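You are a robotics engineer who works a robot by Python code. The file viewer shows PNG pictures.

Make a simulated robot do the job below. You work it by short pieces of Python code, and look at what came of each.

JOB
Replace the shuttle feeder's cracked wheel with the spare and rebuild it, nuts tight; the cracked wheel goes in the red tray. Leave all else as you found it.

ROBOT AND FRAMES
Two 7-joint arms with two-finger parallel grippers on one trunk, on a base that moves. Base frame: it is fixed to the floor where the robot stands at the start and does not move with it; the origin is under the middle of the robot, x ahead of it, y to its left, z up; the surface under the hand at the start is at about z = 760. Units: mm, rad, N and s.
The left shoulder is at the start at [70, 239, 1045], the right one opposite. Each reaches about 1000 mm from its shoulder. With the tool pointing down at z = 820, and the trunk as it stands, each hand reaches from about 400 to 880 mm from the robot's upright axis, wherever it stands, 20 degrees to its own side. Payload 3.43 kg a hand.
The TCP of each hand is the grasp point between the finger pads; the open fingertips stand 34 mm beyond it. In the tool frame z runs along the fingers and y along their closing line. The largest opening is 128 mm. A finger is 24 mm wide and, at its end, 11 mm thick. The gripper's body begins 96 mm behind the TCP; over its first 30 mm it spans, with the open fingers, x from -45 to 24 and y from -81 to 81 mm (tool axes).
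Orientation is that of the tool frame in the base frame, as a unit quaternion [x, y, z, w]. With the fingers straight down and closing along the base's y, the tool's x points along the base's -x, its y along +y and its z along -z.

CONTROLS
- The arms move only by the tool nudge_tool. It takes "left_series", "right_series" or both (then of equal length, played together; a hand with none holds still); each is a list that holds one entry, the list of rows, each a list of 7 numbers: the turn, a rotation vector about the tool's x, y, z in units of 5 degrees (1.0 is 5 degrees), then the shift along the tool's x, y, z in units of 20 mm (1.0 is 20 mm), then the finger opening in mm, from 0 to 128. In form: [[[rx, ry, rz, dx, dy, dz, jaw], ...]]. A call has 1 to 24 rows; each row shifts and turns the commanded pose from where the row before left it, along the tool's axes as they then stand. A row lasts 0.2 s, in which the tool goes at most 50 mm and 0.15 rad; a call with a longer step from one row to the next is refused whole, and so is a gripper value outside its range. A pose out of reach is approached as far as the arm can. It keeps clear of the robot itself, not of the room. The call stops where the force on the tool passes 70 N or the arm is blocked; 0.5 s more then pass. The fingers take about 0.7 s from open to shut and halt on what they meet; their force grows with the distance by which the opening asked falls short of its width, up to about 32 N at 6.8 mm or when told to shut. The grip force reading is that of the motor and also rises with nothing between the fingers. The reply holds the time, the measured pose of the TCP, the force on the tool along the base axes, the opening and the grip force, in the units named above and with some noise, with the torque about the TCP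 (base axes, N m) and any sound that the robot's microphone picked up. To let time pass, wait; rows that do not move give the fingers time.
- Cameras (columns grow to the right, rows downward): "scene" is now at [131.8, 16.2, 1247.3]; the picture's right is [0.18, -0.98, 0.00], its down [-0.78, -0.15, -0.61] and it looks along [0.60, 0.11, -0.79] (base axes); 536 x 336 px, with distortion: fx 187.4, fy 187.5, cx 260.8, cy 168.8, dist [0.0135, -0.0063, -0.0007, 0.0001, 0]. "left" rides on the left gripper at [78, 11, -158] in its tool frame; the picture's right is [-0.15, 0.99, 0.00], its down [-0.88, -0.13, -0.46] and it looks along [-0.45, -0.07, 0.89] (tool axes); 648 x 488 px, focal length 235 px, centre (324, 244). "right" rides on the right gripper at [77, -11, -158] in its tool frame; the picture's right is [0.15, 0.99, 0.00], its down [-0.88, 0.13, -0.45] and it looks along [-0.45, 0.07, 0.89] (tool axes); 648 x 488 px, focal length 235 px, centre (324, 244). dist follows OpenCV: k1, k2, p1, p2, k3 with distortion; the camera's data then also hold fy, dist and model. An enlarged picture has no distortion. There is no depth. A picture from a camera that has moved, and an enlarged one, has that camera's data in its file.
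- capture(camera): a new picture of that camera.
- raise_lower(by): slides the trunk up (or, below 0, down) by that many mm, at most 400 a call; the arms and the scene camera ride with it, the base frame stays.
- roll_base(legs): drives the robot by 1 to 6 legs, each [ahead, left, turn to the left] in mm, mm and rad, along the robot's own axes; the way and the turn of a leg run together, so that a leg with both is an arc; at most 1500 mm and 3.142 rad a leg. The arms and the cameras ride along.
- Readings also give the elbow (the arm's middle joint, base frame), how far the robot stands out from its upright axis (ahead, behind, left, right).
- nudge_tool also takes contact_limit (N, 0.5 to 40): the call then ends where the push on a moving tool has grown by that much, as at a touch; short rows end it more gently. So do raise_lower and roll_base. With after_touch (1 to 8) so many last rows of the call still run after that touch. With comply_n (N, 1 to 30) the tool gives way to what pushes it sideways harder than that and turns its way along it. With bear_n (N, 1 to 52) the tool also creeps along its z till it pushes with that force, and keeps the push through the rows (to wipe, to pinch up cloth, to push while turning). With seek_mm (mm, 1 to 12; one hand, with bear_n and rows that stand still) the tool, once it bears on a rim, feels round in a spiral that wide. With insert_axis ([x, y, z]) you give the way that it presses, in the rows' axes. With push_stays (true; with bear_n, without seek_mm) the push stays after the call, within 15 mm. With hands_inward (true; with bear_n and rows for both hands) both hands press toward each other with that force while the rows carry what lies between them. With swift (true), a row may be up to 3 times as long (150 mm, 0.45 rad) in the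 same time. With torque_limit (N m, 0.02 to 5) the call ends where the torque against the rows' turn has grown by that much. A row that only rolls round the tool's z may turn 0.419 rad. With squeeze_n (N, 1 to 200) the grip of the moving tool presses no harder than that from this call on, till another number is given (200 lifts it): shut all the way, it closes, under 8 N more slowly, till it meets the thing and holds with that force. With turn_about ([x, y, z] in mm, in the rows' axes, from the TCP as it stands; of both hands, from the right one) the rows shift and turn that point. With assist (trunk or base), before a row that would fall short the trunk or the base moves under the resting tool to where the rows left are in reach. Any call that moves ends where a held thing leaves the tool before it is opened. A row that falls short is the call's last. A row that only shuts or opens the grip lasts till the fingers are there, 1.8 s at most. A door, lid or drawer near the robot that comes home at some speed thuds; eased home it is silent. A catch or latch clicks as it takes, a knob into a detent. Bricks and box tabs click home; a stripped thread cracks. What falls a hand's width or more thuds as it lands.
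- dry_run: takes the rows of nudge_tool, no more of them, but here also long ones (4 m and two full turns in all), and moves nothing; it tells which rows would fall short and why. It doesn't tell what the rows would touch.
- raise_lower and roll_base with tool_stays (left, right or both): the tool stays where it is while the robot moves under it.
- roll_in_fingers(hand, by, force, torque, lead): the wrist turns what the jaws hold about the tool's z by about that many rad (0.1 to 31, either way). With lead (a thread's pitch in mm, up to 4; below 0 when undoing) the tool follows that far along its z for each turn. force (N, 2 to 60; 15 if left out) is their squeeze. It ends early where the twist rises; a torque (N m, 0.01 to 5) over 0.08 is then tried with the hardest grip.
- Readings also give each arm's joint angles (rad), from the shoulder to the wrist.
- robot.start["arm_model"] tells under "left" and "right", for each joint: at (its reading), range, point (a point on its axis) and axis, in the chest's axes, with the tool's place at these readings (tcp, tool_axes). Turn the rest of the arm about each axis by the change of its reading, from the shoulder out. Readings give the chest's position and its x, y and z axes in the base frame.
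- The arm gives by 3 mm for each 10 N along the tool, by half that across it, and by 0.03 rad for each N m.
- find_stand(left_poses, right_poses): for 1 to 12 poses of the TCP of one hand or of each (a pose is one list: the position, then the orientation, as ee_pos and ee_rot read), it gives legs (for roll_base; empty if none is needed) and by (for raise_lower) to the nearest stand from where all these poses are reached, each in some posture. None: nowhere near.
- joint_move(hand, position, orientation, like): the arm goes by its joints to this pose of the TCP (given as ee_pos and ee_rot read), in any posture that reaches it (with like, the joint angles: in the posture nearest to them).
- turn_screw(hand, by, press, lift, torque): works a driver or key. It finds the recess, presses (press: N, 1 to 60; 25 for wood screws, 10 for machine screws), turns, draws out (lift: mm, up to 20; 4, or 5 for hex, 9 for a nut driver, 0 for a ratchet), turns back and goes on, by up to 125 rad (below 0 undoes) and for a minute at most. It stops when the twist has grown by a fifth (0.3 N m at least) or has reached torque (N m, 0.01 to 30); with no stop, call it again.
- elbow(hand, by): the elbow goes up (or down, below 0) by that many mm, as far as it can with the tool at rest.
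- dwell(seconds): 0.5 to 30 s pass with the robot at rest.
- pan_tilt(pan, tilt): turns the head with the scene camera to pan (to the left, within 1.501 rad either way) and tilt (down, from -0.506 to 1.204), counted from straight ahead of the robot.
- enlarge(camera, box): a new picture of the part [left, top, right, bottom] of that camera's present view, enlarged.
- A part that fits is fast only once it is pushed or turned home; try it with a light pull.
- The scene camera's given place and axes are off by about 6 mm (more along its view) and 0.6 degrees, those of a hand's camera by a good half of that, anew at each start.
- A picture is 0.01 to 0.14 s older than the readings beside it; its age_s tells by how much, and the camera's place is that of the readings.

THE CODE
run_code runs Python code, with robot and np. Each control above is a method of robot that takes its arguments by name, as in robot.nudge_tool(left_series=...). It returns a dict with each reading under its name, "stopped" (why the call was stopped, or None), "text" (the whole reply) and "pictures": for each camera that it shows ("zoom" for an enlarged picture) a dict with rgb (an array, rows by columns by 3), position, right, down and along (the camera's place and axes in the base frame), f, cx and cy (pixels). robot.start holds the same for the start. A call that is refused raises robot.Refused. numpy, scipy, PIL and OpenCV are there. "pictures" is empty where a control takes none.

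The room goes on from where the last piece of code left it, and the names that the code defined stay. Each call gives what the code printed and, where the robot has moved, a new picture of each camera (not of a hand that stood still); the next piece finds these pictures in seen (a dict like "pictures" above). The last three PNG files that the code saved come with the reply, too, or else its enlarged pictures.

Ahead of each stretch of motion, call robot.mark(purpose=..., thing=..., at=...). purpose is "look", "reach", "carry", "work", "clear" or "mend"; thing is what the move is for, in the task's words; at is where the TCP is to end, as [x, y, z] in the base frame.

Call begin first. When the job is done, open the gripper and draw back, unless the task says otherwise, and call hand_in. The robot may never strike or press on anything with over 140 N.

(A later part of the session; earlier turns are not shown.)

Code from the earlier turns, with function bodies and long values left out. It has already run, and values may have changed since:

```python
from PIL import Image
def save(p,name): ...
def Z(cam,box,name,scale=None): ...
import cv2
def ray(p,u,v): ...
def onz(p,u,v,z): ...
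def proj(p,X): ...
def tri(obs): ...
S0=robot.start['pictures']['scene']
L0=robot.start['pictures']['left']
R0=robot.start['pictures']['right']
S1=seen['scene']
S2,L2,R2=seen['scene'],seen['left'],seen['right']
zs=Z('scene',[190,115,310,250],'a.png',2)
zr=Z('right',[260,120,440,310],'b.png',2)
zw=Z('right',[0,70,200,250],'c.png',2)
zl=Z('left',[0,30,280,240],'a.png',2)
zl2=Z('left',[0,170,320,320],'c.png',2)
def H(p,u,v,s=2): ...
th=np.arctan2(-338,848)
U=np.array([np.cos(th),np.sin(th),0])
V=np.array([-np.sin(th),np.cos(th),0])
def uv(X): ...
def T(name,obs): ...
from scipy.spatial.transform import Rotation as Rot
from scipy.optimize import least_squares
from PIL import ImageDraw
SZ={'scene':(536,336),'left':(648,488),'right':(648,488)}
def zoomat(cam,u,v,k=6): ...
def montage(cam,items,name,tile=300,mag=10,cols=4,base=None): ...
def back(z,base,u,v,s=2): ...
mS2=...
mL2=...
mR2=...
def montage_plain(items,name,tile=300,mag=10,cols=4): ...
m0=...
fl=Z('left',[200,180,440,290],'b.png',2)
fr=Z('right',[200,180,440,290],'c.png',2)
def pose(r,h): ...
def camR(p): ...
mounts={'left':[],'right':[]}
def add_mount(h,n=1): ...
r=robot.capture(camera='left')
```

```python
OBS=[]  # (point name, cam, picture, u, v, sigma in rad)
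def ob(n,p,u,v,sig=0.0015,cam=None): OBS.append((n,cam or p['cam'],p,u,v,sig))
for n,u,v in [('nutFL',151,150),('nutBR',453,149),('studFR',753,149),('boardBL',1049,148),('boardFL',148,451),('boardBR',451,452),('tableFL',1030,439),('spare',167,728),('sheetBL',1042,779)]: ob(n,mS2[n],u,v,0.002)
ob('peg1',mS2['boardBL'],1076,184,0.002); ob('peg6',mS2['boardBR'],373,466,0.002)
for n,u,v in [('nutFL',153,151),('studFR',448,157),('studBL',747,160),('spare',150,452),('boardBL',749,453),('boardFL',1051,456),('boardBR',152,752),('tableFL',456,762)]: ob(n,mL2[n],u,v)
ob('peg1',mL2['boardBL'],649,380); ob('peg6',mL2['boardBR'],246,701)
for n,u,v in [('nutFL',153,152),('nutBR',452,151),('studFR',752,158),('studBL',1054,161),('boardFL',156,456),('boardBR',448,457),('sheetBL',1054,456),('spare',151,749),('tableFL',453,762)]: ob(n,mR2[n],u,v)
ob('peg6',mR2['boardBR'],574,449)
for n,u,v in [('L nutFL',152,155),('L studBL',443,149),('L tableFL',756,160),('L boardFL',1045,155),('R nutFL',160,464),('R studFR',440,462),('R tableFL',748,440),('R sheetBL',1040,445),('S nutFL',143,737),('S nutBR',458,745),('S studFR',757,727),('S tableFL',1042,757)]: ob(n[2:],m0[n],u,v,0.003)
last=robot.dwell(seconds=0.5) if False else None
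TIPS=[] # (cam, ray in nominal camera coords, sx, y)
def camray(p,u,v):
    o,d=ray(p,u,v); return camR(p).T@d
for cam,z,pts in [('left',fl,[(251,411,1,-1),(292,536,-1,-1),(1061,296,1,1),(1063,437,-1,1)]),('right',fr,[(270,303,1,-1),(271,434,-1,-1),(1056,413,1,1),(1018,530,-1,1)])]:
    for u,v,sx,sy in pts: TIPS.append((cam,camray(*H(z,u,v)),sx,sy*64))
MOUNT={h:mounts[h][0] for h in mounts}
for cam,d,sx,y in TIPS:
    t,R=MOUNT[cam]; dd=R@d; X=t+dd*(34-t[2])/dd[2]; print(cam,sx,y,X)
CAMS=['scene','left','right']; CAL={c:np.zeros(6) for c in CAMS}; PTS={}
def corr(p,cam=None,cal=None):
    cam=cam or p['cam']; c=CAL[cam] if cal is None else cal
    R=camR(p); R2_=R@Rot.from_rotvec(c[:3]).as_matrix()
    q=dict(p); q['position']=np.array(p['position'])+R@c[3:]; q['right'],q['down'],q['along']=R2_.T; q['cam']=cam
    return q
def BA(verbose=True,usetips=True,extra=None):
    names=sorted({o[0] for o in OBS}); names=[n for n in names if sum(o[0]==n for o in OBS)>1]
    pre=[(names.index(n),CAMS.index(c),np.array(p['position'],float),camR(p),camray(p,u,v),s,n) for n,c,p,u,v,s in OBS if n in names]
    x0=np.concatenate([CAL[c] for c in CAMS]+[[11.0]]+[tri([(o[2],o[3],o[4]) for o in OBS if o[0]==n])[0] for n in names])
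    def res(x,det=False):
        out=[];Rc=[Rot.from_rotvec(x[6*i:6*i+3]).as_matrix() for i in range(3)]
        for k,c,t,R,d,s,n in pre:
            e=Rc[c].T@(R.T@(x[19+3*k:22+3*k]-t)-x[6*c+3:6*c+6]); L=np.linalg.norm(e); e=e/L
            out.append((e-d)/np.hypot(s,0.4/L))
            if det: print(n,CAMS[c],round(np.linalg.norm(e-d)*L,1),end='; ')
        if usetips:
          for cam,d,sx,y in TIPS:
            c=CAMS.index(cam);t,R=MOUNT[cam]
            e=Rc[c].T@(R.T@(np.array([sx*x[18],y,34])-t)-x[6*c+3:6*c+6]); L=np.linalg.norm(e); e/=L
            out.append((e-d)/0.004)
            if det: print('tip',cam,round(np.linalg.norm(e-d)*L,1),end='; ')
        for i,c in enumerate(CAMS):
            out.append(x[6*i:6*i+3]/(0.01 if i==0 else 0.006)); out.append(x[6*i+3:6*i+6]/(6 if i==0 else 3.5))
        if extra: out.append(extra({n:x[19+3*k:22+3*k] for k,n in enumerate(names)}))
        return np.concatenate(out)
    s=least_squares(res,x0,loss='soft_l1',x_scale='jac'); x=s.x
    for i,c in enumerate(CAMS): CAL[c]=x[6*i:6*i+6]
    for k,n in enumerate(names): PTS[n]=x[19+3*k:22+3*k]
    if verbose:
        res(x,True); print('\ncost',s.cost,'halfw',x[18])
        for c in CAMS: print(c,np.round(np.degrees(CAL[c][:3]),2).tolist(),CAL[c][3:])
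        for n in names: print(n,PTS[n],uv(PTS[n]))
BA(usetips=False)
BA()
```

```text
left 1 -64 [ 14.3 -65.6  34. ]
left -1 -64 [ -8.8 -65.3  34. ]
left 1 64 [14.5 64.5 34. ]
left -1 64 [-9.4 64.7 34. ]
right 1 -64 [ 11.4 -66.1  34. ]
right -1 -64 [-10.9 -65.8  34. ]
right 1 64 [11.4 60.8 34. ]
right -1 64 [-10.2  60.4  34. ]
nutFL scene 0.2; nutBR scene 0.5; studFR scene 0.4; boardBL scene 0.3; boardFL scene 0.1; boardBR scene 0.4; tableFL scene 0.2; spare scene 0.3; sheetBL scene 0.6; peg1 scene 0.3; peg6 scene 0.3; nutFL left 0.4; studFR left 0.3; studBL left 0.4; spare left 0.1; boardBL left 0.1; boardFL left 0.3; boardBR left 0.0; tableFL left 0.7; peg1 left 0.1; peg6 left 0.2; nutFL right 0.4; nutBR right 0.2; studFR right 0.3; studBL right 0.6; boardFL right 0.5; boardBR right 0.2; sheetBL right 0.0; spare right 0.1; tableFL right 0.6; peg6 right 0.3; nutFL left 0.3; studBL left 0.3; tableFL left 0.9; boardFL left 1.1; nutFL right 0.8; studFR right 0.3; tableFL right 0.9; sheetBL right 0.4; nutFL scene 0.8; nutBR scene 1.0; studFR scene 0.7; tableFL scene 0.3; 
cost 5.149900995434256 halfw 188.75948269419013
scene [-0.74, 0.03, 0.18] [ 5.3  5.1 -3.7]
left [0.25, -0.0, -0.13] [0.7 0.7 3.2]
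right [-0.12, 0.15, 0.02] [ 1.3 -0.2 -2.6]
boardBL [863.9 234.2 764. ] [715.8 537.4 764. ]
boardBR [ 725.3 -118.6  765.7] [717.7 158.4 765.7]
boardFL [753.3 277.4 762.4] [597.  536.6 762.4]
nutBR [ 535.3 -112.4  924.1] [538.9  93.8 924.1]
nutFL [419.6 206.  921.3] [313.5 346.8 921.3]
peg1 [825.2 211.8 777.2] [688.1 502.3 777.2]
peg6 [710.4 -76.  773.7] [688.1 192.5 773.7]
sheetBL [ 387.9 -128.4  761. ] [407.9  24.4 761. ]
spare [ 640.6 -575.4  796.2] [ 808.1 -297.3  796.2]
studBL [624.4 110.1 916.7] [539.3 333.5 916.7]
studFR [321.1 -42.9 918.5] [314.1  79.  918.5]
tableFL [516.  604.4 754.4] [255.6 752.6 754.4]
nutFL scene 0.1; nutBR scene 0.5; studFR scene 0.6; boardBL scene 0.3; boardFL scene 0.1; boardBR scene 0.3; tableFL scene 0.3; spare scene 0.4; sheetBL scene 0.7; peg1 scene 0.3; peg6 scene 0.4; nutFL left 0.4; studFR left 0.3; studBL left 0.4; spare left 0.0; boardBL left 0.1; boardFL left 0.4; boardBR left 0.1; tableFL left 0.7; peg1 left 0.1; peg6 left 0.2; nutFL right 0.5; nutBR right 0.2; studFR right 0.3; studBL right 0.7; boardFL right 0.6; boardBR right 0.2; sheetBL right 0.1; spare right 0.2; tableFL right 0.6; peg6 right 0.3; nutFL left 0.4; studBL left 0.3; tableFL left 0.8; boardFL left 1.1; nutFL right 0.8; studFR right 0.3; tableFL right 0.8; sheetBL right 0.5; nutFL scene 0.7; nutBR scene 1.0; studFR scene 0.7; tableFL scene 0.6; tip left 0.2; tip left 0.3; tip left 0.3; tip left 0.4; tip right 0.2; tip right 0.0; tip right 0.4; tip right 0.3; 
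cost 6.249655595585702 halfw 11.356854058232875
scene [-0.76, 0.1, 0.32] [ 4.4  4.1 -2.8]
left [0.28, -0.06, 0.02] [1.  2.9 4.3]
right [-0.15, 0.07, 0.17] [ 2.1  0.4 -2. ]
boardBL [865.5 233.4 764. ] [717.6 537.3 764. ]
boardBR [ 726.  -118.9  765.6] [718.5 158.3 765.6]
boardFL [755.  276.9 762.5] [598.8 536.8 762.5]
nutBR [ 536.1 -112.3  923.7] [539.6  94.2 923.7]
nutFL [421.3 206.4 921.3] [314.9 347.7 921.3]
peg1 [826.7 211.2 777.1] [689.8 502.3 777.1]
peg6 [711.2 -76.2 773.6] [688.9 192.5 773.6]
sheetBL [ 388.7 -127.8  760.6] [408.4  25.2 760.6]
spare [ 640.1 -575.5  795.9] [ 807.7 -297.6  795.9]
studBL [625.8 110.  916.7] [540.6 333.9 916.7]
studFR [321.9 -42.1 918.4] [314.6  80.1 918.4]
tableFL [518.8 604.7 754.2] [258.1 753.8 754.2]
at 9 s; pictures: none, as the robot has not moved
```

```python
for z,c in [(zs,'scene'),(zr,'right'),(zl,'left'),(zl2,'left'),(zw,'right'),(S0,'scene'),(S1,'scene'),(S2,'scene'),(L0,'left'),(L2,'left'),(R0,'right'),(R2,'right')]: z['cam']=c
def fitcirc(sets,x0,fixz=None,fixr=None,s=2):
    rays=[ray(*H(corr(p),u,v,s)) for p,pts in sets for u,v in pts]
    def f(x):
        z=x[2] if fixz is None else fixz; r=x[3] if fixr is None else fixr
        return [np.linalg.norm((o+d*(z-o[2])/d[2])[:2]-x[:2])-r for o,d in rays]+[1e-4*(x[2]-x0[2]),1e-4*(x[3]-x0[3])]
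    q=least_squares(f,x0); x=q.x
    if fixz is not None: x[2]=fixz
    if fixr is not None: x[3]=fixr
    return x,np.abs(q.fun).max()
TUBE={}
for n,sets,x0 in [('L',[(zs,[(365,240),(483,232),(432,192),(415,285)]),(zr,[(737,680),(830,762),(850,585)]),(zl,[(337,490),(595,575),(410,407),(520,663)])],[466,98,1088,37]),
 ('R',[(zs,[(519,288),(638,290),(585,239),(575,339)]),(zr,[(481,535),(698,530),(592,435),(585,638)]),(zl,[(228,515),(160,582),(30,310)])],[425,0,1088,37]),
 ('B',[(zs,[(505,158),(610,162),(562,118),(552,200)]),(zr,[(484,797),(677,795),(582,716),(580,877)]),(zl,[(232,735),(470,820),(305,676),(405,885)])],[530,19,1088,37])]:
    x,e=fitcirc(sets,np.array(x0,float)); TUBE[n]=x; print(n,x,uv(x[:3]),round(e,2))
c=np.mean([TUBE[n][:3] for n in TUBE],0); print(c,uv(c),[np.linalg.norm(TUBE[n][:2]-c[:2]) for n in TUBE])
AM=robot.start['arm_model']
def fk(h,q,pts=False):
    m=AM[h];R=np.eye(3);t=np.zeros(3);P=[];A=[]
    for i in range(7):
        a=np.array(m['axis'][i]);a=a/np.linalg.norm(a);p=np.array(m['point'][i])
        P.append(R@p+t);A.append(R@a)
        Ri=Rot.from_rotvec(a*(q[i]-m['at'][i])).as_matrix()
        t=R@(p-Ri@p)+t;R=R@Ri
    X=R@np.array(m['tcp'])+t; RR=R@np.array(m['tool_axes']).T
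    return (X,RR,np.array(P),np.array(A)) if pts else (X,RR)
def Rz(a): return Rot.from_euler('z',a).as_matrix()
R_DOWN=np.diag([-1.,1,-1])
def tool(yaw_deg):  # yaw relative to the table frame; 0 = camera toward the robot
    return Rz(th+np.radians(yaw_deg))@R_DOWN
def W(u,v,z): return U*u+V*v+np.array([0,0,z])
def ik(h,X,R,stand,q0=None,it=60):
    ru,rv,cz=stand; Rb=Rz(th); c=W(ru+5,rv,cz)
    Xc=Rb.T@(X-c);Rc=Rb.T@R; rg=np.array(AM[h]['range']); q=np.array(q0 if q0 is not None else AM[h]['at'],float)
    mid=rg.mean(1);half=(rg[:,1]-rg[:,0])/2
    for k in range(it):
        x,r,P,A=fk(h,q,True); e=np.concatenate([(Xc-x)/300,Rot.from_matrix(Rc@r.T).as_rotvec()])
        J=np.vstack([np.cross(A,x-P).T/300,A.T]); Jp=J.T@np.linalg.inv(J@J.T+1e-3*np.eye(6))
        g=-((q-mid)/half)**5*0.3*(k<it-10)
        dq=Jp@e+(np.eye(7)-Jp@J)@g; dq*=min(1,0.3/np.abs(dq).max())
        q=np.clip(q+dq,rg[:,0],rg[:,1])
    x,r,P,A=fk(h,q,True)
    err=np.linalg.norm(Xc-x)+300*np.linalg.norm(Rot.from_matrix(Rc@r.T).as_rotvec())
    return q,err,np.min(np.minimum(q-rg[:,0],rg[:,1]-q)),uv(Rb@P[3]+c)
tg={'left':[('tubeL',396,265,1120),('tubeR',396,160,1120),('tubeB',490,214,1120),('cap',428,214,970),('nutFL',315,348,935),('nutBR',540,94,935),('whl',375,280,880),('park1',330,680,900),('park3',540,680,900),('car',430,500,810),('brd',630,400,795),('tray',873,330,820)],
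 'right':[('cover',428,214,960),('nutBR',540,94,935),('cov2',740,214,1000),('rest',777,-74,820),('spare',808,-298,810),('whl',375,280,880)]}
for stand in [(0,200,1350),(-50,200,1300),(50,150,1300),(80,100,1300),(100,50,1250)]:
    print(stand)
    for h in tg:
        print(' ',h,[(n,int(e),round(m,2)) for n,*X in tg[h] for q,e,m,el in [ik(h,W(*X),tool(0),stand)]])
```

```text
L [ 468.6   98.9 1081.4   36. ] [ 398.7  265.4 1081.4] 1.04
R [ 429.9    3.1 1082.4   35.9] [ 398.2  162.  1082.4] 0.98
B [ 533.    17.4 1081.6   35.8] [ 488.7  213.5 1081.6] 2.05
[ 477.2   39.8 1081.8] [ 428.5  213.6 1081.8] [np.float64(59.73820635071099), np.float64(59.87864444781034), np.float64(60.18430372792717)]
(0, 200, 1350)
  left [('tubeL', 0, np.float64(0.17)), ('tubeR', 0, np.float64(0.36)), ('tubeB', 0, np.float64(0.52)), ('cap', 0, np.float64(0.41)), ('nutFL', 0, np.float64(0.01)), ('nutBR', 0, np.float64(0.44)), ('whl', 0, np.float64(0.31)), ('park1', 0, np.float64(0.31)), ('park3', 0, np.float64(0.72)), ('car', 0, np.float64(0.5)), ('brd', 0, np.float64(0.71)), ('tray', 108, np.float64(0.3))]
  right [('cover', 0, np.float64(0.48)), ('nutBR', 0, np.float64(0.59)), ('cov2', 0, np.float64(0.42)), ('rest', 0, np.float64(0.34)), ('spare', 80, np.float64(0.0)), ('whl', 0, np.float64(0.49))]
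(-50, 200, 1300)
  left [('tubeL', 0, np.float64(0.33)), ('tubeR', 0, np.float64(0.5)), ('tubeB', 0, np.float64(0.54)), ('cap', 0, np.float64(0.51)), ('nutFL', 0, np.float64(0.06)), ('nutBR', 0, np.float64(0.42)), ('whl', 0, np.float64(0.36)), ('park1', 0, np.float64(0.35)), ('park3', 0, np.float64(0.64)), ('car', 0, np.float64(0.54)), ('brd', 0, np.float64(0.68)), ('tray', 134, np.float64(0.07))]
  right [('cover', 0, np.float64(0.57)), ('nutBR', 0, np.float64(0.59)), ('cov2', 0, np.float64(0.21)), ('rest', 33, np.float64(0.33)), ('spare', 110, np.float64(0.0)), ('whl', 0, np.float64(0.5))]
(50, 150, 1300)
  left [('tubeL', 8, np.float64(0.0)), ('tubeR', 0, np.float64(0.15)), ('tubeB', 0, np.float64(0.31)), ('cap', 0, np.float64(0.16)), ('nutFL', 158, np.float64(0.0)), ('nutBR', 0, np.float64(0.57)), ('whl', 0, np.float64(0.06)), ('park1', 0, np.float64(0.25)), ('park3', 0, np.float64(0.7)), ('car', 0, np.float64(0.31)), ('brd', 0, np.float64(0.68)), ('tray', 30, np.float64(0.3))]
  right [('cover', 0, np.float64(0.41)), ('nutBR', 0, np.float64(0.51)), ('cov2', 0, np.float64(0.41)), ('rest', 0, np.float64(0.66)), ('spare', 0, np.float64(0.43)), ('whl', 0, np.float64(0.32))]
(80, 100, 1300)
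  left [('tubeL', 96, np.float64(0.0)), ('tubeR', 5, np.float64(0.0)), ('tubeB', 0, np.float64(0.17)), ('cap', 0, np.float64(0.02)), ('nutFL', 223, np.float64(0.0)), ('nutBR', 0, np.float64(0.52)), ('whl', 35, np.float64(0.0)), ('park1', 0, np.float64(0.33)), ('park3', 0, np.float64(0.75)), ('car', 0, np.float64(0.3)), ('brd', 0, np.float64(0.69)), ('tray', 0, np.float64(0.41))]
  right [('cover', 0, np.float64(0.35)), ('nutBR', 0, np.float64(0.5)), ('cov2', 0, np.float64(0.34)), ('rest', 0, np.float64(0.65)), ('spare', 0, np.float64(0.69)), ('whl', 0, np.float64(0.19))]
(100, 50, 1250)
  left [('tubeL', 115, np.float64(0.0)), ('tubeR', 61, np.float64(0.0)), ('tubeB', 0, np.float64(0.1)), ('cap', 81, np.float64(0.0)), ('nutFL', 296, np.float64(0.0)), ('nutBR', 0, np.float64(0.35)), ('whl', 142, np.float64(0.0)), ('park1', 0, np.float64(0.39)), ('park3', 0, np.float64(0.71)), ('car', 0, np.float64(0.24)), ('brd', 0, np.float64(0.67)), ('tray', 0, np.float64(0.61))]
  right [('cover', 0, np.float64(0.22)), ('nutBR', 0, np.float64(0.5)), ('cov2', 0, np.float64(0.24)), ('rest', 0, np.float64(0.61)), ('spare', 0, np.float64(0.64)), ('whl', 0, np.float64(0.05))]
at 9 s; pictures: none, as the robot has not moved
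```

```python
from scipy.spatial.transform import Slerp
cur=None; LOG=[]
def upd(r):
    global cur
    cur=r; LOG.append({k:v for k,v in r.items() if k!='pictures'})
    for h in ('left','right'):
        if h in r.get('pictures',{}):
            p=r['pictures'][h]; t,R=pose(r,h); mounts[h].append((R.T@(p['position']-t),R.T@camR(p)))
    for c,p in r.get('pictures',{}).items(): p['cam']=c
    return r
def yawof(R):
    a=np.degrees(np.arctan2(-R[1,0],-R[0,0])-th); return (a+180)%360-180
def st(h,r=None):
    r=r or cur; t,R=pose(r,h)
    print(h,'uv',uv(t),'yaw %.1f'%yawof(R),'tilt',np.round(np.degrees([R[:,2]@U,R[:,2]@V]),2).tolist(),'F',uv(np.array(r[h+'_ft_force'])),'T',r[h+'_wrist_torque'],'jaw',r[h+'_gripper_width'],r[h+'_finger_force'],'stop:',r['stopped'])
    ex=[l for l in r['text'].split('\n') if not l.startswith(('t:','left_','right_','trunk travel','robot x','stands out','chest ','head pan'))]
    if ex: print('   ',ex)
JAW={'left':128,'right':128}
def dense(t0,R0,wps,rad):
    P=[t0]+[np.array(w[0],float) for w in wps]; Rs=[R0]
    for w in wps: Rs.append(Rs[-1] if w[1] is None else w[1])
    seg=[max(np.linalg.norm(P[i+1]-P[i]),330*np.linalg.norm(Rot.from_matrix(Rs[i].T@Rs[i+1]).as_rotvec()),1e-3) for i in range(len(wps))]
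    S=np.concatenate([[0],np.cumsum(seg)]); sl=Slerp(S,Rot.from_matrix(np.array(Rs))); P=np.array(P)
    lin=lambda s: np.array([np.interp(s,S,P[:,k]) for k in range(3)])
    def at(s):
        x=lin(s)
        for i in range(1,len(wps)):
            rr=min(rad[i-1] if hasattr(rad,'__len__') else rad,seg[i-1]/2,seg[i]/2)
            if rr>0 and abs(s-S[i])<rr:
                w=(s-S[i]+rr)/(2*rr); x=(1-w)**2*lin(S[i]-rr)+2*w*(1-w)*P[i]+w*w*lin(S[i]+rr)
        return x,sl(min(max(s,0),S[-1])).as_matrix()
    return S,at
def profile(L,vmax,v0,v1,acc,n=None):
    for N in ([n] if n else range(1,200)):
        v=np.array([min(vmax,v0+acc*i,v1+acc*(N-1-i)) for i in range(N)],float)
        if v.sum()>=L or n: return np.cumsum(v)*L/v.sum()
def plan(h,wps,jaw=None,vmax=45,v0=12,v1=8,acc=14,rad=40,n=None,jaw_at=(0,0.7),start=None):
    t,R=start or pose(cur,h); S,at=dense(t,R,wps,rad); ss=profile(S[-1],vmax,v0,v1,acc,n); rows=[]; j0=JAW[h]; j1=j0 if jaw is None else jaw
    for s in ss:
        x,Q=at(s); w=np.clip((s/S[-1]-jaw_at[0])/max(jaw_at[1]-jaw_at[0],1e-6),0,1)
        rows.append([*(Rot.from_matrix(R.T@Q).as_rotvec()/np.radians(5)),*(R.T@(x-t)/20),j1 if w>0 else j0]); t,R=x,Q
    return [[float(a) for a in r] for r in rows]
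def play(left=None,right=None,**kw):
    n=len(left or right); k=int(np.ceil(n/24)); m=int(np.ceil(n/k))
    for i in range(0,n,m):
        a={}
        if left: a['left_series']=[left[i:i+m]]
        if right: a['right_series']=[right[i:i+m]]
        r=upd(robot.nudge_tool(**a,**kw))
        if left: JAW['left']=left[i:i+m][-1][6]
        if right: JAW['right']=right[i:i+m][-1][6]
        if r['stopped']: break
    return r
PK=('jaw','vmax','v0','v1','acc','rad','n','jaw_at','start')
def go(h,wps,hold=0,**kw):
    rows=plan(h,wps,**{k:v for k,v in kw.items() if k in PK}); rows+=[[0,0,0,0,0,0,rows[-1][6]]]*hold
    r=play(**{h:rows},**{k:v for k,v in kw.items() if k not in PK}); st(h); return r
def go2(wl,wr,jl=None,jr=None,**kw):
    n=max(len(plan('left',wl)),len(plan('right',wr)))
    r=play(left=plan('left',wl,jaw=jl,n=n),right=plan('right',wr,jaw=jr,n=n),**kw); st('left'); st('right'); return r
def dry(h,wps):
    t,R=pose(cur,h);rows=[]
    for x,Q in wps:
        Q=R if Q is None else Q
        rows.append([*map(float,Rot.from_matrix(R.T@Q).as_rotvec()/np.radians(5)),*map(float,R.T@(x-t)/20),JAW[h]]);t,R=x,Q
    print(h,'dry:',robot.dry_run(**{h+'_series':[rows]})['text'])
def leg(ru,rv,now):
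    x,y,a=now; d=Rz(a).T@(W(ru,rv,0)-np.array([x,y,0])); b=th-a
    if abs(b)<1e-6: return [float(d[0]),float(d[1]),0.]
    M=np.array([[np.sin(b)/b,-(1-np.cos(b))/b],[(1-np.cos(b))/b,np.sin(b)/b]]); q=np.linalg.solve(M,d[:2])
    return [float(q[0]),float(q[1]),float(b)]
def mark(p,t,X): robot.mark(purpose=p,thing=t,at=[round(float(a),1) for a in X])
cL=TUBE['L'][:3]
mark('reach','left tube of the shuttle feeder',[cL[0],cL[1],1065])
upd(robot.roll_base(legs=[leg(-30,170,robot.start['robot x, y, heading'])]))
print(cur['text']); st('left'); st('right')
dry('right',[(W(430,-190,1270),tool(0))])
dry('left',[(np.array([cL[0],cL[1],1150]),tool(-40)),(np.array([cL[0],cL[1],1075]),None),(np.array([cL[0],cL[1],1130]),None),(W(400,680,1130),tool(0)),(W(550,680,920),None)])
```

```text
t: 11.2
left_ee_pos: [704.6, 327.2, 1285.1]
left_ee_rot: [0.19, 0.982, 0.0, -0.001]
left_ft_force: [-0.3, 0.2, 0.2]
left_wrist_torque: [0.03, 0.03, 0.03]
left_gripper_width: 127.9
left_finger_force: 0.0
left_joint angles: [1.625, 1.019, -1.164, 1.768, 1.695, -2.007, 0.78]
left_elbow: [549.5, 592.6, 1372.2]
right_ee_pos: [357.0, -0.7, 1291.5]
right_ee_rot: [0.19, 0.982, 0.001, -0.001]
right_ft_force: [0.1, -0.4, 0.1]
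right_wrist_torque: [0.01, -0.03, 0.02]
right_gripper_width: 128.0
right_finger_force: 0.1
right_joint angles: [1.761, 0.302, -1.169, 2.264, 2.011, -1.794, 2.049]
right_elbow: [353.8, -326.3, 1436.4]
trunk travel left (down, up): [-825.0, 115.0]
robot x, y, heading: [35.3, 168.7, -0.378]
stands out: [620.0, 299.0, 670.0, 420.0]
chest position: [39.8, 163.9, 1349.7]
chest axes: [[0.9281, -0.3723, -0.0033], [0.3723, 0.9281, 0.0006], [0.0028, -0.0018, 1.0]]
head pan, tilt: [-0.002, 0.949]
left uv [ 533.4  564.8 1285.1] yaw -0.2 tilt [-0.11, -0.02] F [-0.4  0.1  0.2] T [0.03, 0.03, 0.03] jaw 127.9 0.0 stop: None
right uv [ 331.9  131.5 1291.5] yaw -0.2 tilt [-0.13, 0.09] F [ 0.2 -0.3  0.1] T [0.01, -0.03, 0.02] jaw 128.0 0.1 stop: None
right dry: every row is in reach
left dry: every row is in reach
at 11 s; pictures: scene, right, left
```

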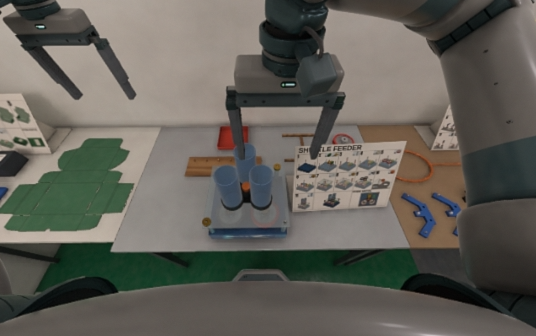

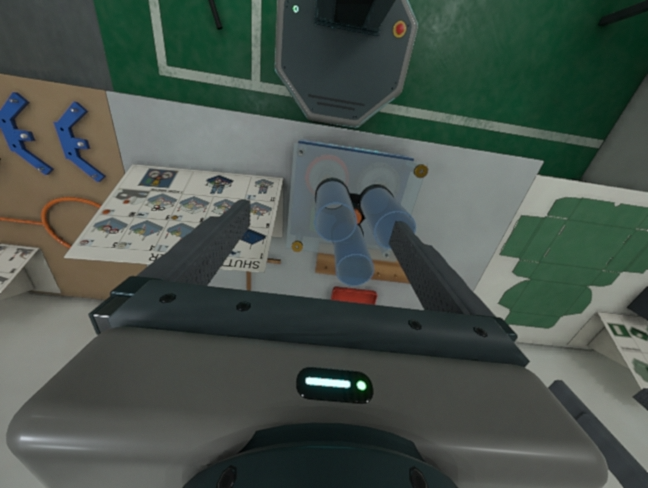

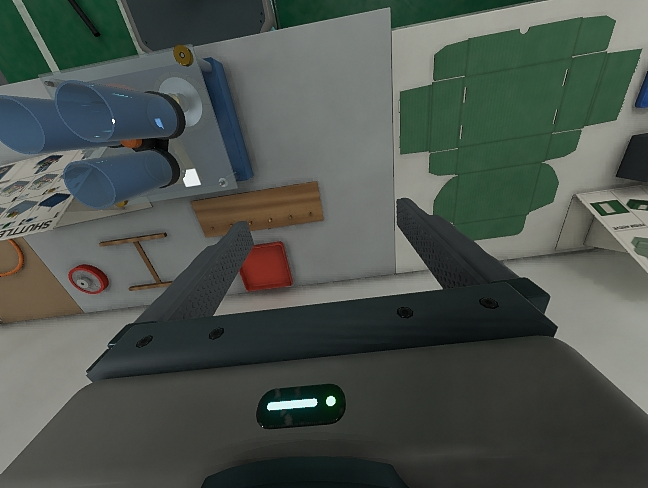

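```python
def snap(cam):
    p=robot.capture(camera=cam)['pictures'][cam]; p['cam']=cam; return p
def check(cam,names,file,pts=None,**kw):
    b=snap(cam); it=[]
    for n in names:
        X=(pts or {}).get(n,PTS.get(n)); u,v=proj(corr(b),X)
        if 0<=u<SZ[cam][0] and 0<=v<SZ[cam][1] and (X-b['position'])@b['along']>0: it.append((n,u,v))
    return montage(cam,it,file,base=b,**kw)
S3,L3,R3=[dict(seen[c],cam=c) for c in CAMS]
N=['nutFL','nutBR','studFR','studBL','boardFL','boardBL','boardBR','spare','tableFL','peg1','peg6','sheetBL']
mS3=check('scene',N,'a.png'); mL3=check('left',N,'b.png'); mR3=check('right',N,'c.png')
for h in mounts:
    for m in mounts[h]: print(h,np.round(m[0],2).tolist(),np.round(Rot.from_matrix(m[1]).as_rotvec(),4).tolist())
```

```text
left [79.14, 12.52, -158.47] [-0.3502, -0.4046, 1.6804]
right [77.92, -12.6, -159.44] [-0.3904, -0.337, 1.3961]
at 11 s; pictures: a.png, b.png, c.png
```

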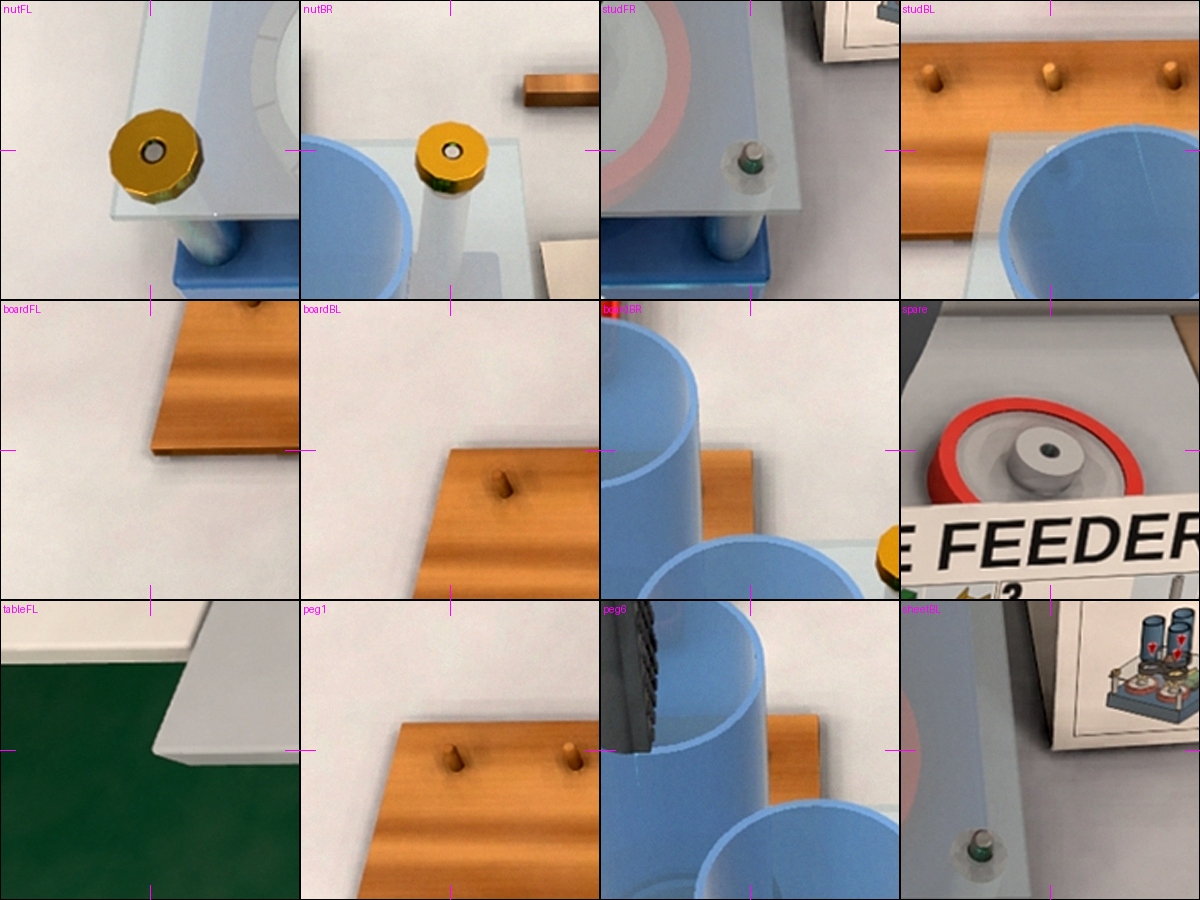

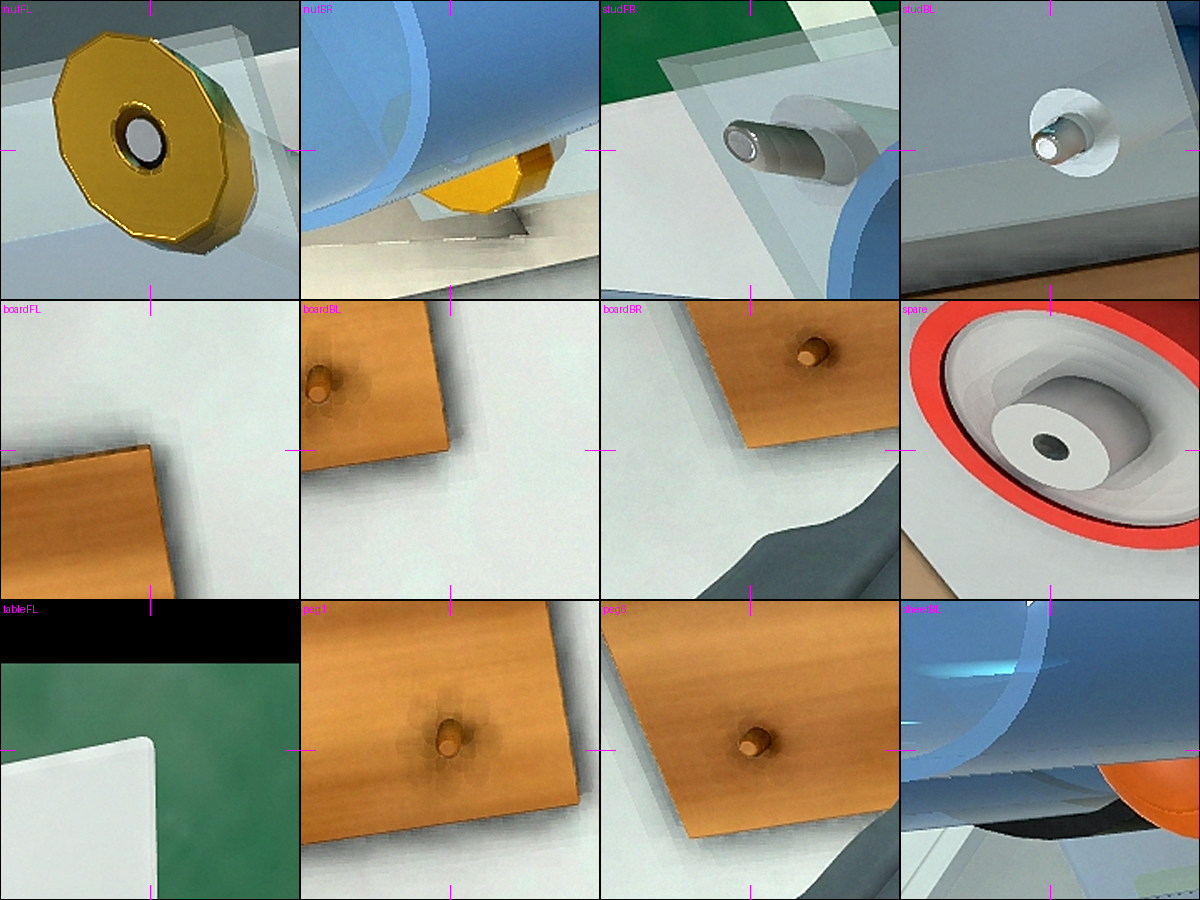

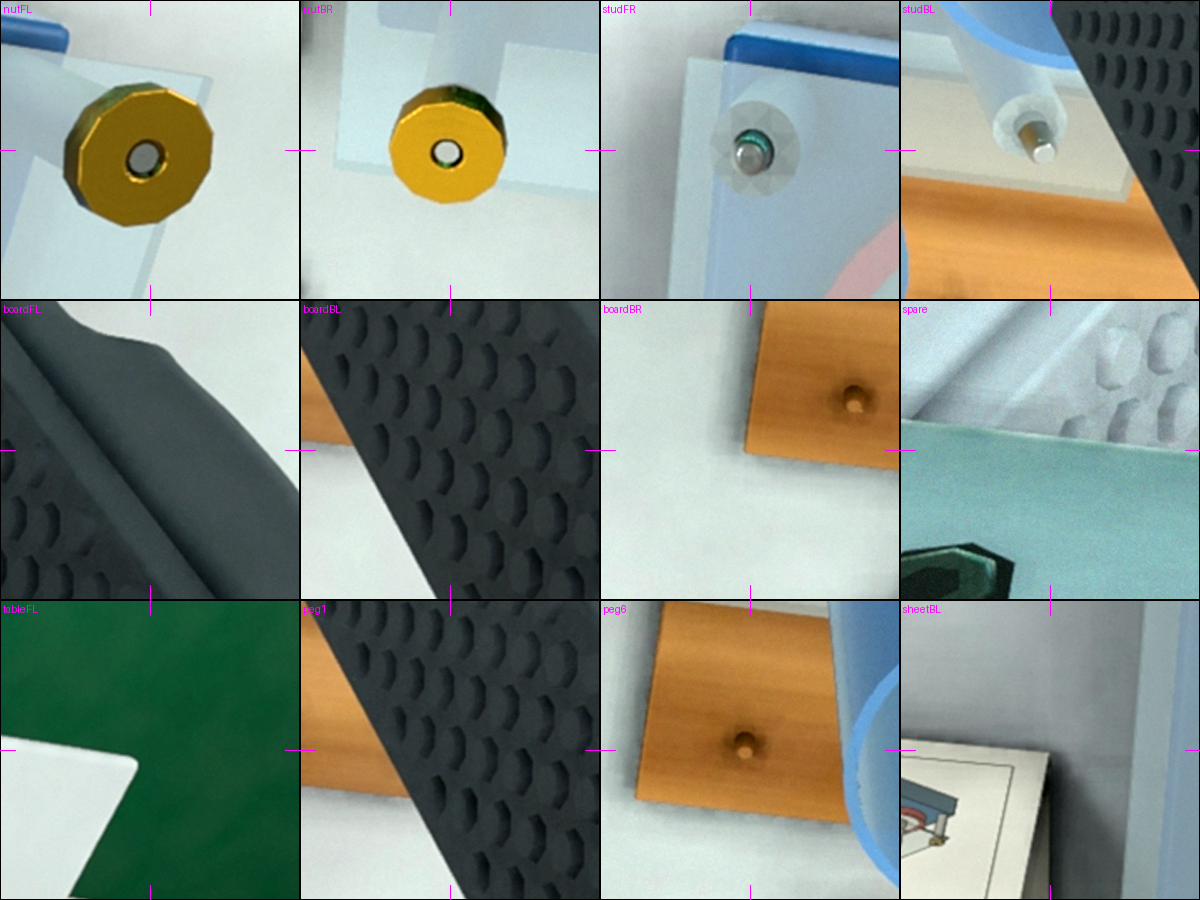

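```python
for n,u,v in [('nutFL',154,151),('nutBR',452,151),('studFR',754,150),('boardFL',151,450),('boardBL',451,450),('boardBR',752,451),('spare',1050,451),('peg1',451,749),('sheetBL',1053,749)]: ob(n,mS3[n],u,v,0.002)
for n,u,v in [('nutFL',142,140),('studFR',740,141),('studBL',1046,148),('boardFL',150,449),('boardBL',448,449),('boardBR',749,448),('spare',1050,447),('peg1',448,749),('peg6',748,746)]: ob(n,mL3[n],u,v)
for n,u,v in [('nutFL',145,158),('nutBR',447,152),('studFR',749,156),('studBL',1044,153),('boardBR',745,452),('peg6',745,751),('sheetBL',1050,753)]: ob(n,mR3[n],u,v)
for h,p in (('left',L3),('right',R3)):
    t,R=pose(cur,h); mounts[h].append((R.T@(p['position']-t),R.T@camR(p))); m=mounts[h][-1]; print(h,np.round(m[0],2).tolist(),np.round(Rot.from_matrix(m[1]).as_rotvec(),4).tolist())
BA()
TS={'L':[(zs,[(365,240),(483,232),(432,192),(415,285)]),(zr,[(737,680),(830,762),(850,585)]),(zl,[(337,490),(595,575),(410,407),(520,663)])],
 'R':[(zs,[(519,288),(638,290),(585,239),(575,339)]),(zr,[(481,535),(698,530),(592,435),(585,638)]),(zl,[(228,515),(160,582),(30,310)])],
 'B':[(zs,[(505,158),(610,162),(562,118),(552,200)]),(zr,[(484,797),(677,795),(582,716),(580,877)]),(zl,[(232,735),(470,820),(305,676),(405,885)])]}
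for n in TS:
    x,e=fitcirc(TS[n],TUBE[n]); TUBE[n]=x; print(n,x,uv(x[:3]),round(e,2))
cL=TUBE['L'][:3]
go2([(np.array([cL[0],cL[1],1215]),tool(-40)),(np.array([cL[0],cL[1],1140]),None)],[(W(430,-170,1270),tool(0))],jl=96)
```

```text
left [77.45, 11.39, -158.65] [-0.3517, -0.4044, 1.6844]
right [78.13, -14.09, -157.94] [-0.3913, -0.3381, 1.3963]
nutFL scene 0.3; nutBR scene 0.2; studFR scene 0.2; boardBL scene 0.2; boardFL scene 0.1; boardBR scene 0.9; tableFL scene 0.6; spare scene 0.3; sheetBL scene 0.4; peg1 scene 0.5; peg6 scene 0.2; nutFL left 0.7; studFR left 0.4; studBL left 0.7; spare left 0.7; boardBL left 0.3; boardFL left 0.4; boardBR left 0.4; tableFL left 0.9; peg1 left 0.3; peg6 left 0.5; nutFL right 1.1; nutBR right 0.1; studFR right 0.3; studBL right 1.2; boardFL right 0.3; boardBR right 0.5; sheetBL right 0.4; spare right 0.3; tableFL right 1.4; peg6 right 0.4; nutFL left 0.4; studBL left 0.5; tableFL left 0.7; boardFL left 1.0; nutFL right 0.7; studFR right 0.2; tableFL right 0.5; sheetBL right 0.4; nutFL scene 0.9; nutBR scene 1.1; studFR scene 0.7; tableFL scene 0.5; nutFL scene 0.8; nutBR scene 0.4; studFR scene 0.8; boardFL scene 0.2; boardBL scene 0.2; boardBR scene 0.4; spare scene 0.4; peg1 scene 0.5; sheetBL scene 0.5; nutFL left 1.1; studFR left 1.0; studBL left 0.5; boardFL left 0.1; boardBL left 0.2; boardBR left 0.3; spare left 0.4; peg1 left 0.2; peg6 left 0.7; nutFL right 1.3; nutBR right 0.4; studFR right 0.8; studBL right 0.9; boardBR right 1.0; peg6 right 1.0; sheetBL right 0.6; tip left 0.3; tip left 0.4; tip left 0.4; tip left 0.4; tip right 0.3; tip right 0.2; tip right 0.5; tip right 0.4; 
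cost 12.477339508553289 halfw 11.380214554419647
scene [-0.82, 0.11, 0.39] [ 3.9  3.7 -3.5]
left [0.28, -0.03, 0.05] [0.9 2.9 4.2]
right [-0.04, 0.11, 0.21] [ 2.1  0.7 -2.6]
boardBL [865.1 233.4 764.1] [717.2 537.1 764.1]
boardBR [ 725.7 -119.4  764.3] [718.3 157.8 764.3]
boardFL [754.7 277.2 762.3] [598.4 536.9 762.3]
nutBR [ 534.9 -112.1  924.5] [538.4  93.9 924.5]
nutFL [420.9 206.5 921.7] [314.5 347.7 921.7]
peg1 [826.3 211.2 777.5] [689.3 502.2 777.5]
peg6 [710.5 -76.4 772.7] [688.3 192.1 772.7]
sheetBL [ 387.4 -127.2  762.6] [407.   25.3 762.6]
spare [ 639.5 -576.2  794.3] [ 807.4 -298.5  794.3]
studBL [625.4 109.8 916.5] [540.3 333.5 916.5]
studFR [321.3 -41.9 918.7] [314.   80.1 918.7]
tableFL [518.5 604.9 754.8] [257.7 753.9 754.8]
L [ 468.4   99.2 1081.4   36. ] [ 398.4  265.6 1081.4] 1.04
R [ 429.6    3.3 1082.3   35.9] [ 397.8  162.2 1082.3] 0.83
B [ 532.8   17.6 1081.5   35.8] [ 488.4  213.6 1081.5] 1.92
left uv [ 398.2  267.8 1139.2] yaw -39.9 tilt [0.23, -0.04] F [-0.6  0.5 -0.9] T [-0.01, 0.01, 0.0] jaw 96.1 0.0 stop: None
    ["left joints allow a turn about the tool's z of: [4.014, -1.92]", "right joints allow a turn about the tool's z of: [1.92, -4.014]"]
right uv [ 428.4 -167.7 1269.5] yaw -0.1 tilt [-0.11, -0.02] F [ 0.1  0.3 -0.5] T [0.02, 0.0, 0.02] jaw 128.0 0.1 stop: None
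    ["left joints allow a turn about the tool's z of: [4.014, -1.92]", "right joints allow a turn about the tool's z of: [1.92, -4.014]"]
at 15 s; pictures: scene, right, left
```

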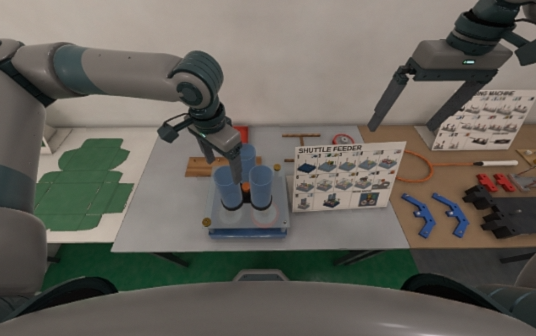

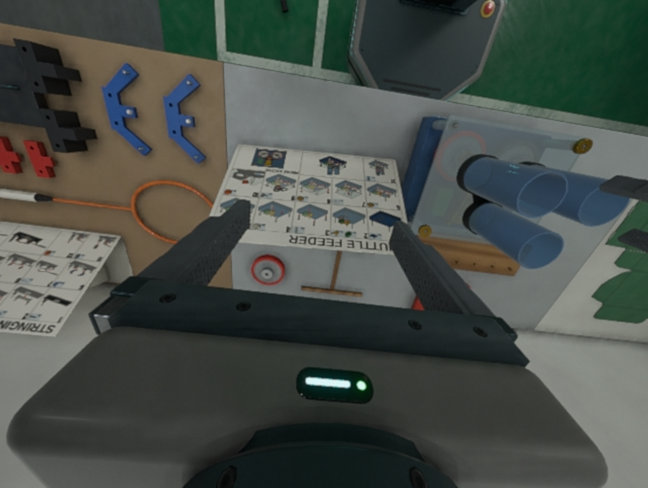

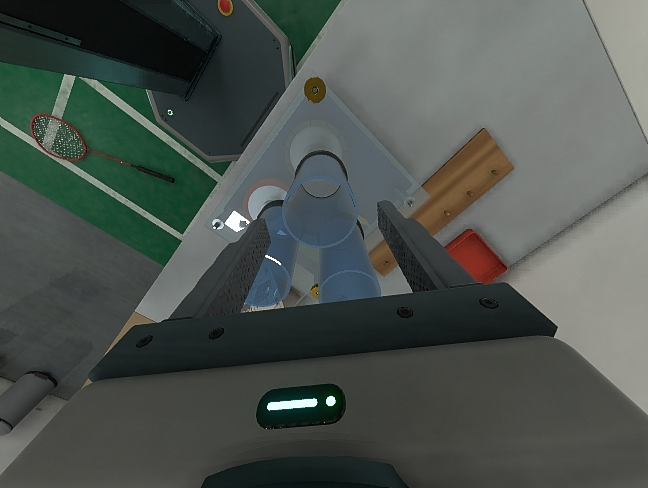

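```python
def overlay(p,circs,name,s=2,pts=()):
    q=corr(p); im=cv2.resize(p['rgb'],None,fx=s,fy=s,interpolation=cv2.INTER_CUBIC)
    lo,hi=np.percentile(im,0.5),np.percentile(im,99.5); im=np.clip((im-lo*0.7)/(hi-lo*0.7)*240,0,255).astype(np.uint8).copy()
    for c in circs:
        for a in np.linspace(0,2*np.pi,36,endpoint=False):
            u,v=(proj(q,np.array(c[:3])+c[3]*np.array([np.cos(a),np.sin(a),0]))+0.5)*s-0.5
            cv2.circle(im,(int(round(u)),int(round(v))),1,(255,0,255),-1)
    for X in pts:
        u,v=(proj(q,X)+0.5)*s-0.5; cv2.drawMarker(im,(int(round(u)),int(round(v))),(0,255,0),cv2.MARKER_CROSS,12,1)
    Image.fromarray(im).save(name)
def ZZ(cam,X,k=4):
    b=snap(cam); u,v=proj(corr(b),X); return zoomat(cam,u,v,k)
z1=ZZ('left',cL,3); overlay(z1,[TUBE[n] for n in TUBE],'a.png')
z2=ZZ('right',W(428,214,980),3.3); overlay(z2,[TUBE[n] for n in TUBE],'b.png')
mL4=check('left',['nutFL','nutBR','studFR','studBL','boardFL','boardBL','boardBR','peg1'],'c.png')
```

```text
at 15 s; pictures: a.png, b.png, c.png
```

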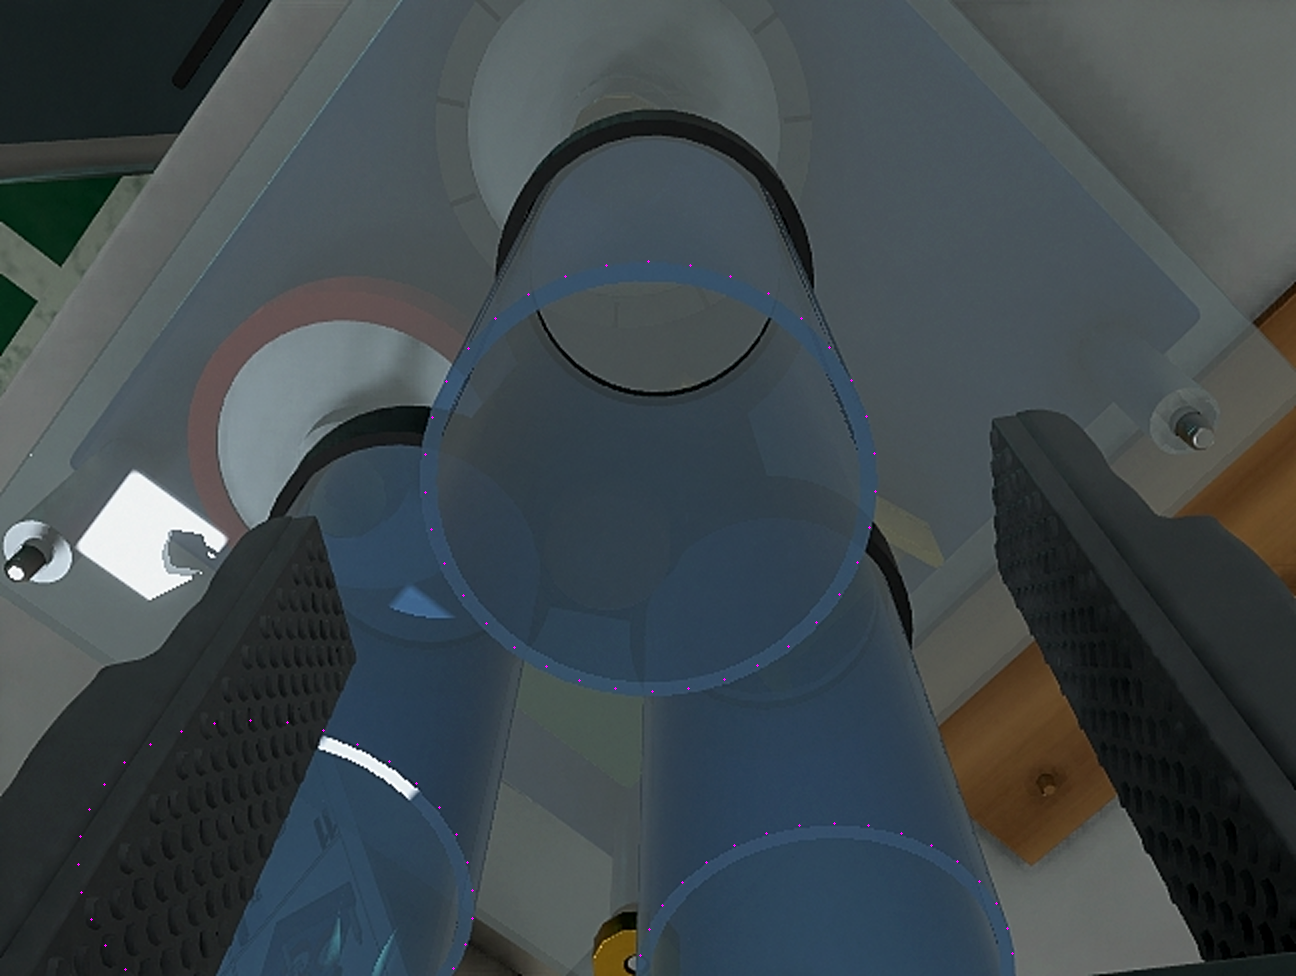

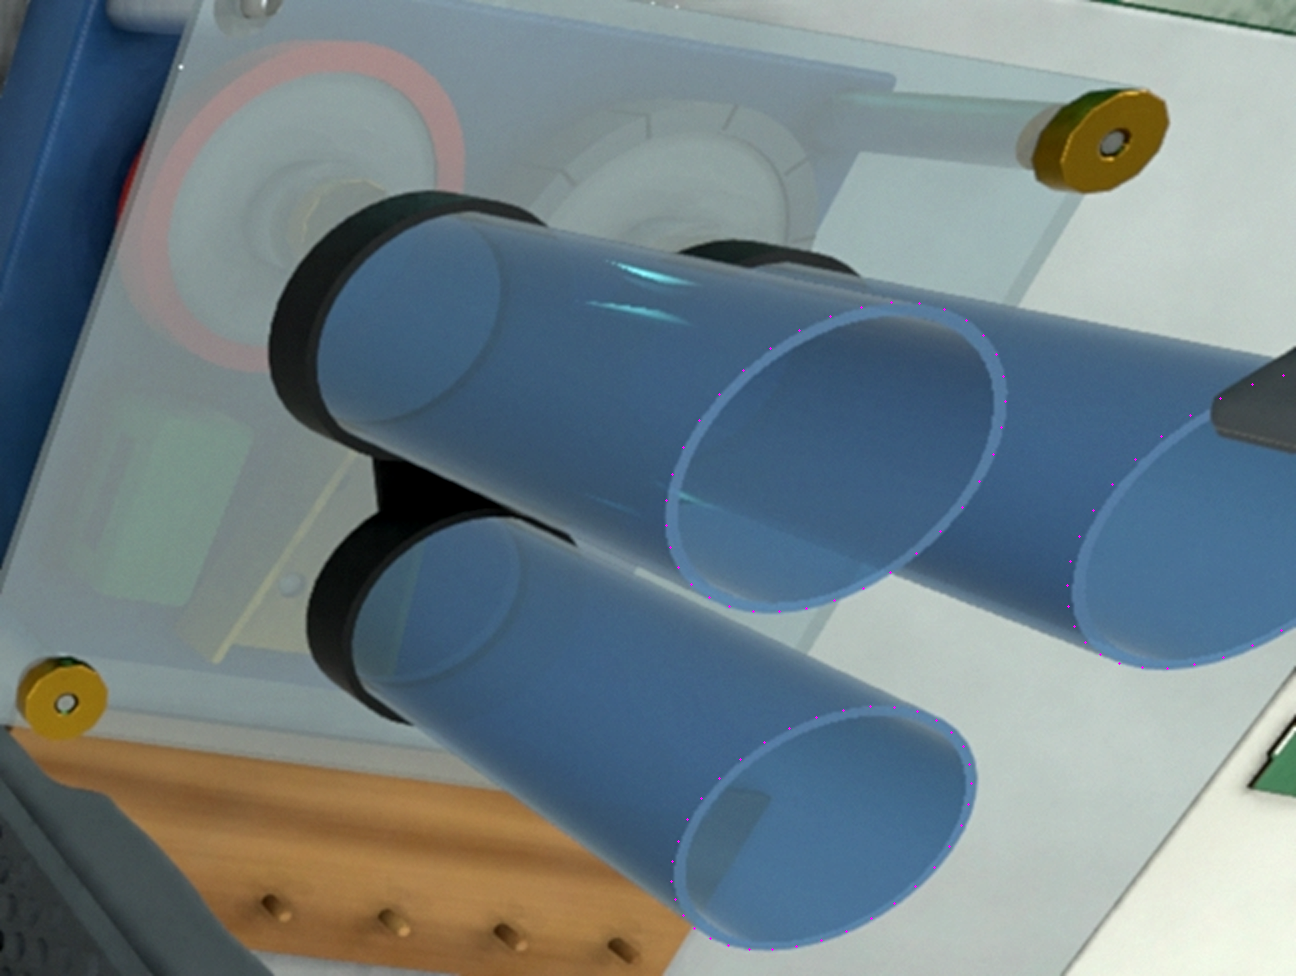

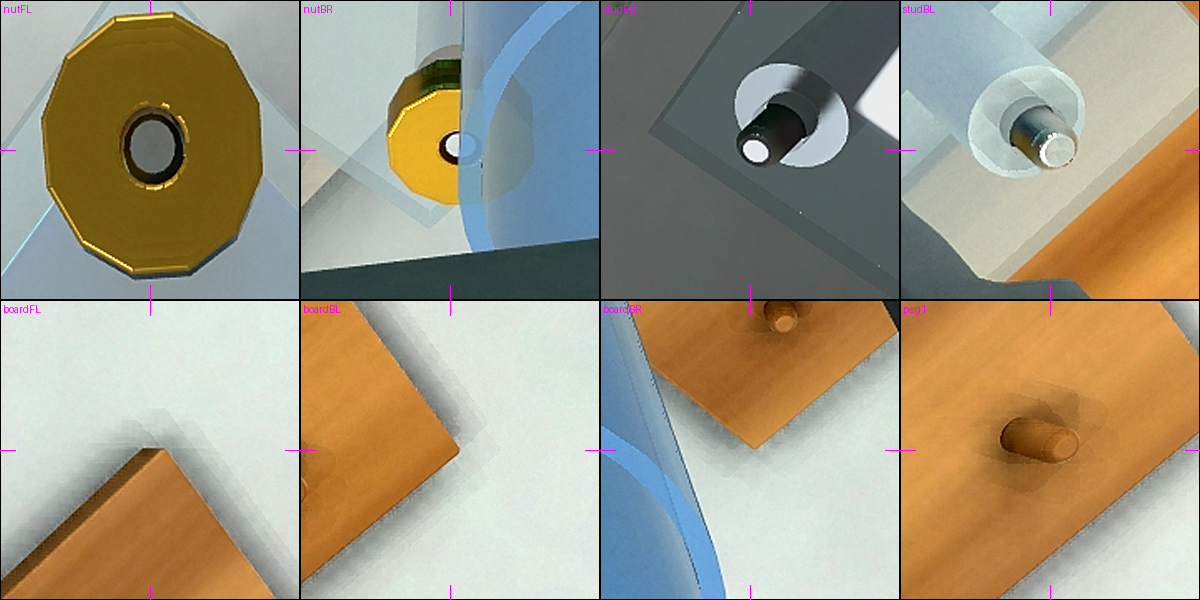

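```python
for n,u,v in [('nutFL',153,147),('nutBR',460,146),('studFR',756,152),('studBL',1057,151),('boardFL',164,449),('boardBL',460,451),('boardBR',754,449),('peg1',1062,444)]: ob(n,mL4[n],u,v)
def st(h,r=None):
    r=r or cur; t,R=pose(r,h)
    print(h,'uv',uv(t),'yaw %.1f'%yawof(R),'tilt',np.round(np.degrees([R[:,2]@U,R[:,2]@V]),2).tolist(),'F',uv(np.array(r[h+'_ft_force'])),'T',r[h+'_wrist_torque'],'jaw',r[h+'_gripper_width'],r[h+'_finger_force'],'stop:',r['stopped'])
    ex=[l for l in r['text'].split('\n') if not l.startswith(('t:','left_','right_','trunk travel','robot x','stands out','chest ','head pan','left joints allow','right joints allow'))]
    if ex: print('   ',ex)
def grip(h,jaw,n=1,**kw):
    r=play(**{h:[[0,0,0,0,0,0,jaw]]*n},**kw); st(h); return r
def at_z(c,z): return np.array([c[0],c[1],z],float)
go('left',[(at_z(cL,1065),tool(-40))],vmax=30)
grip('left',0,3,squeeze_n=20)
```

```text
left uv [ 398.5  263.4 1062.1] yaw -40.4 tilt [0.02, 0.11] F [-1.  -0.1  0. ] T [0.04, 0.02, 0.02] jaw 96.1 0.0 stop: None
left uv [ 398.3  263.6 1061.7] yaw -40.4 tilt [-0.11, 0.02] F [ 0.1  0.7 -0.1] T [0.01, -0.02, -0.01] jaw 72.1 19.9 stop: None
at 18 s; pictures: scene, left
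```

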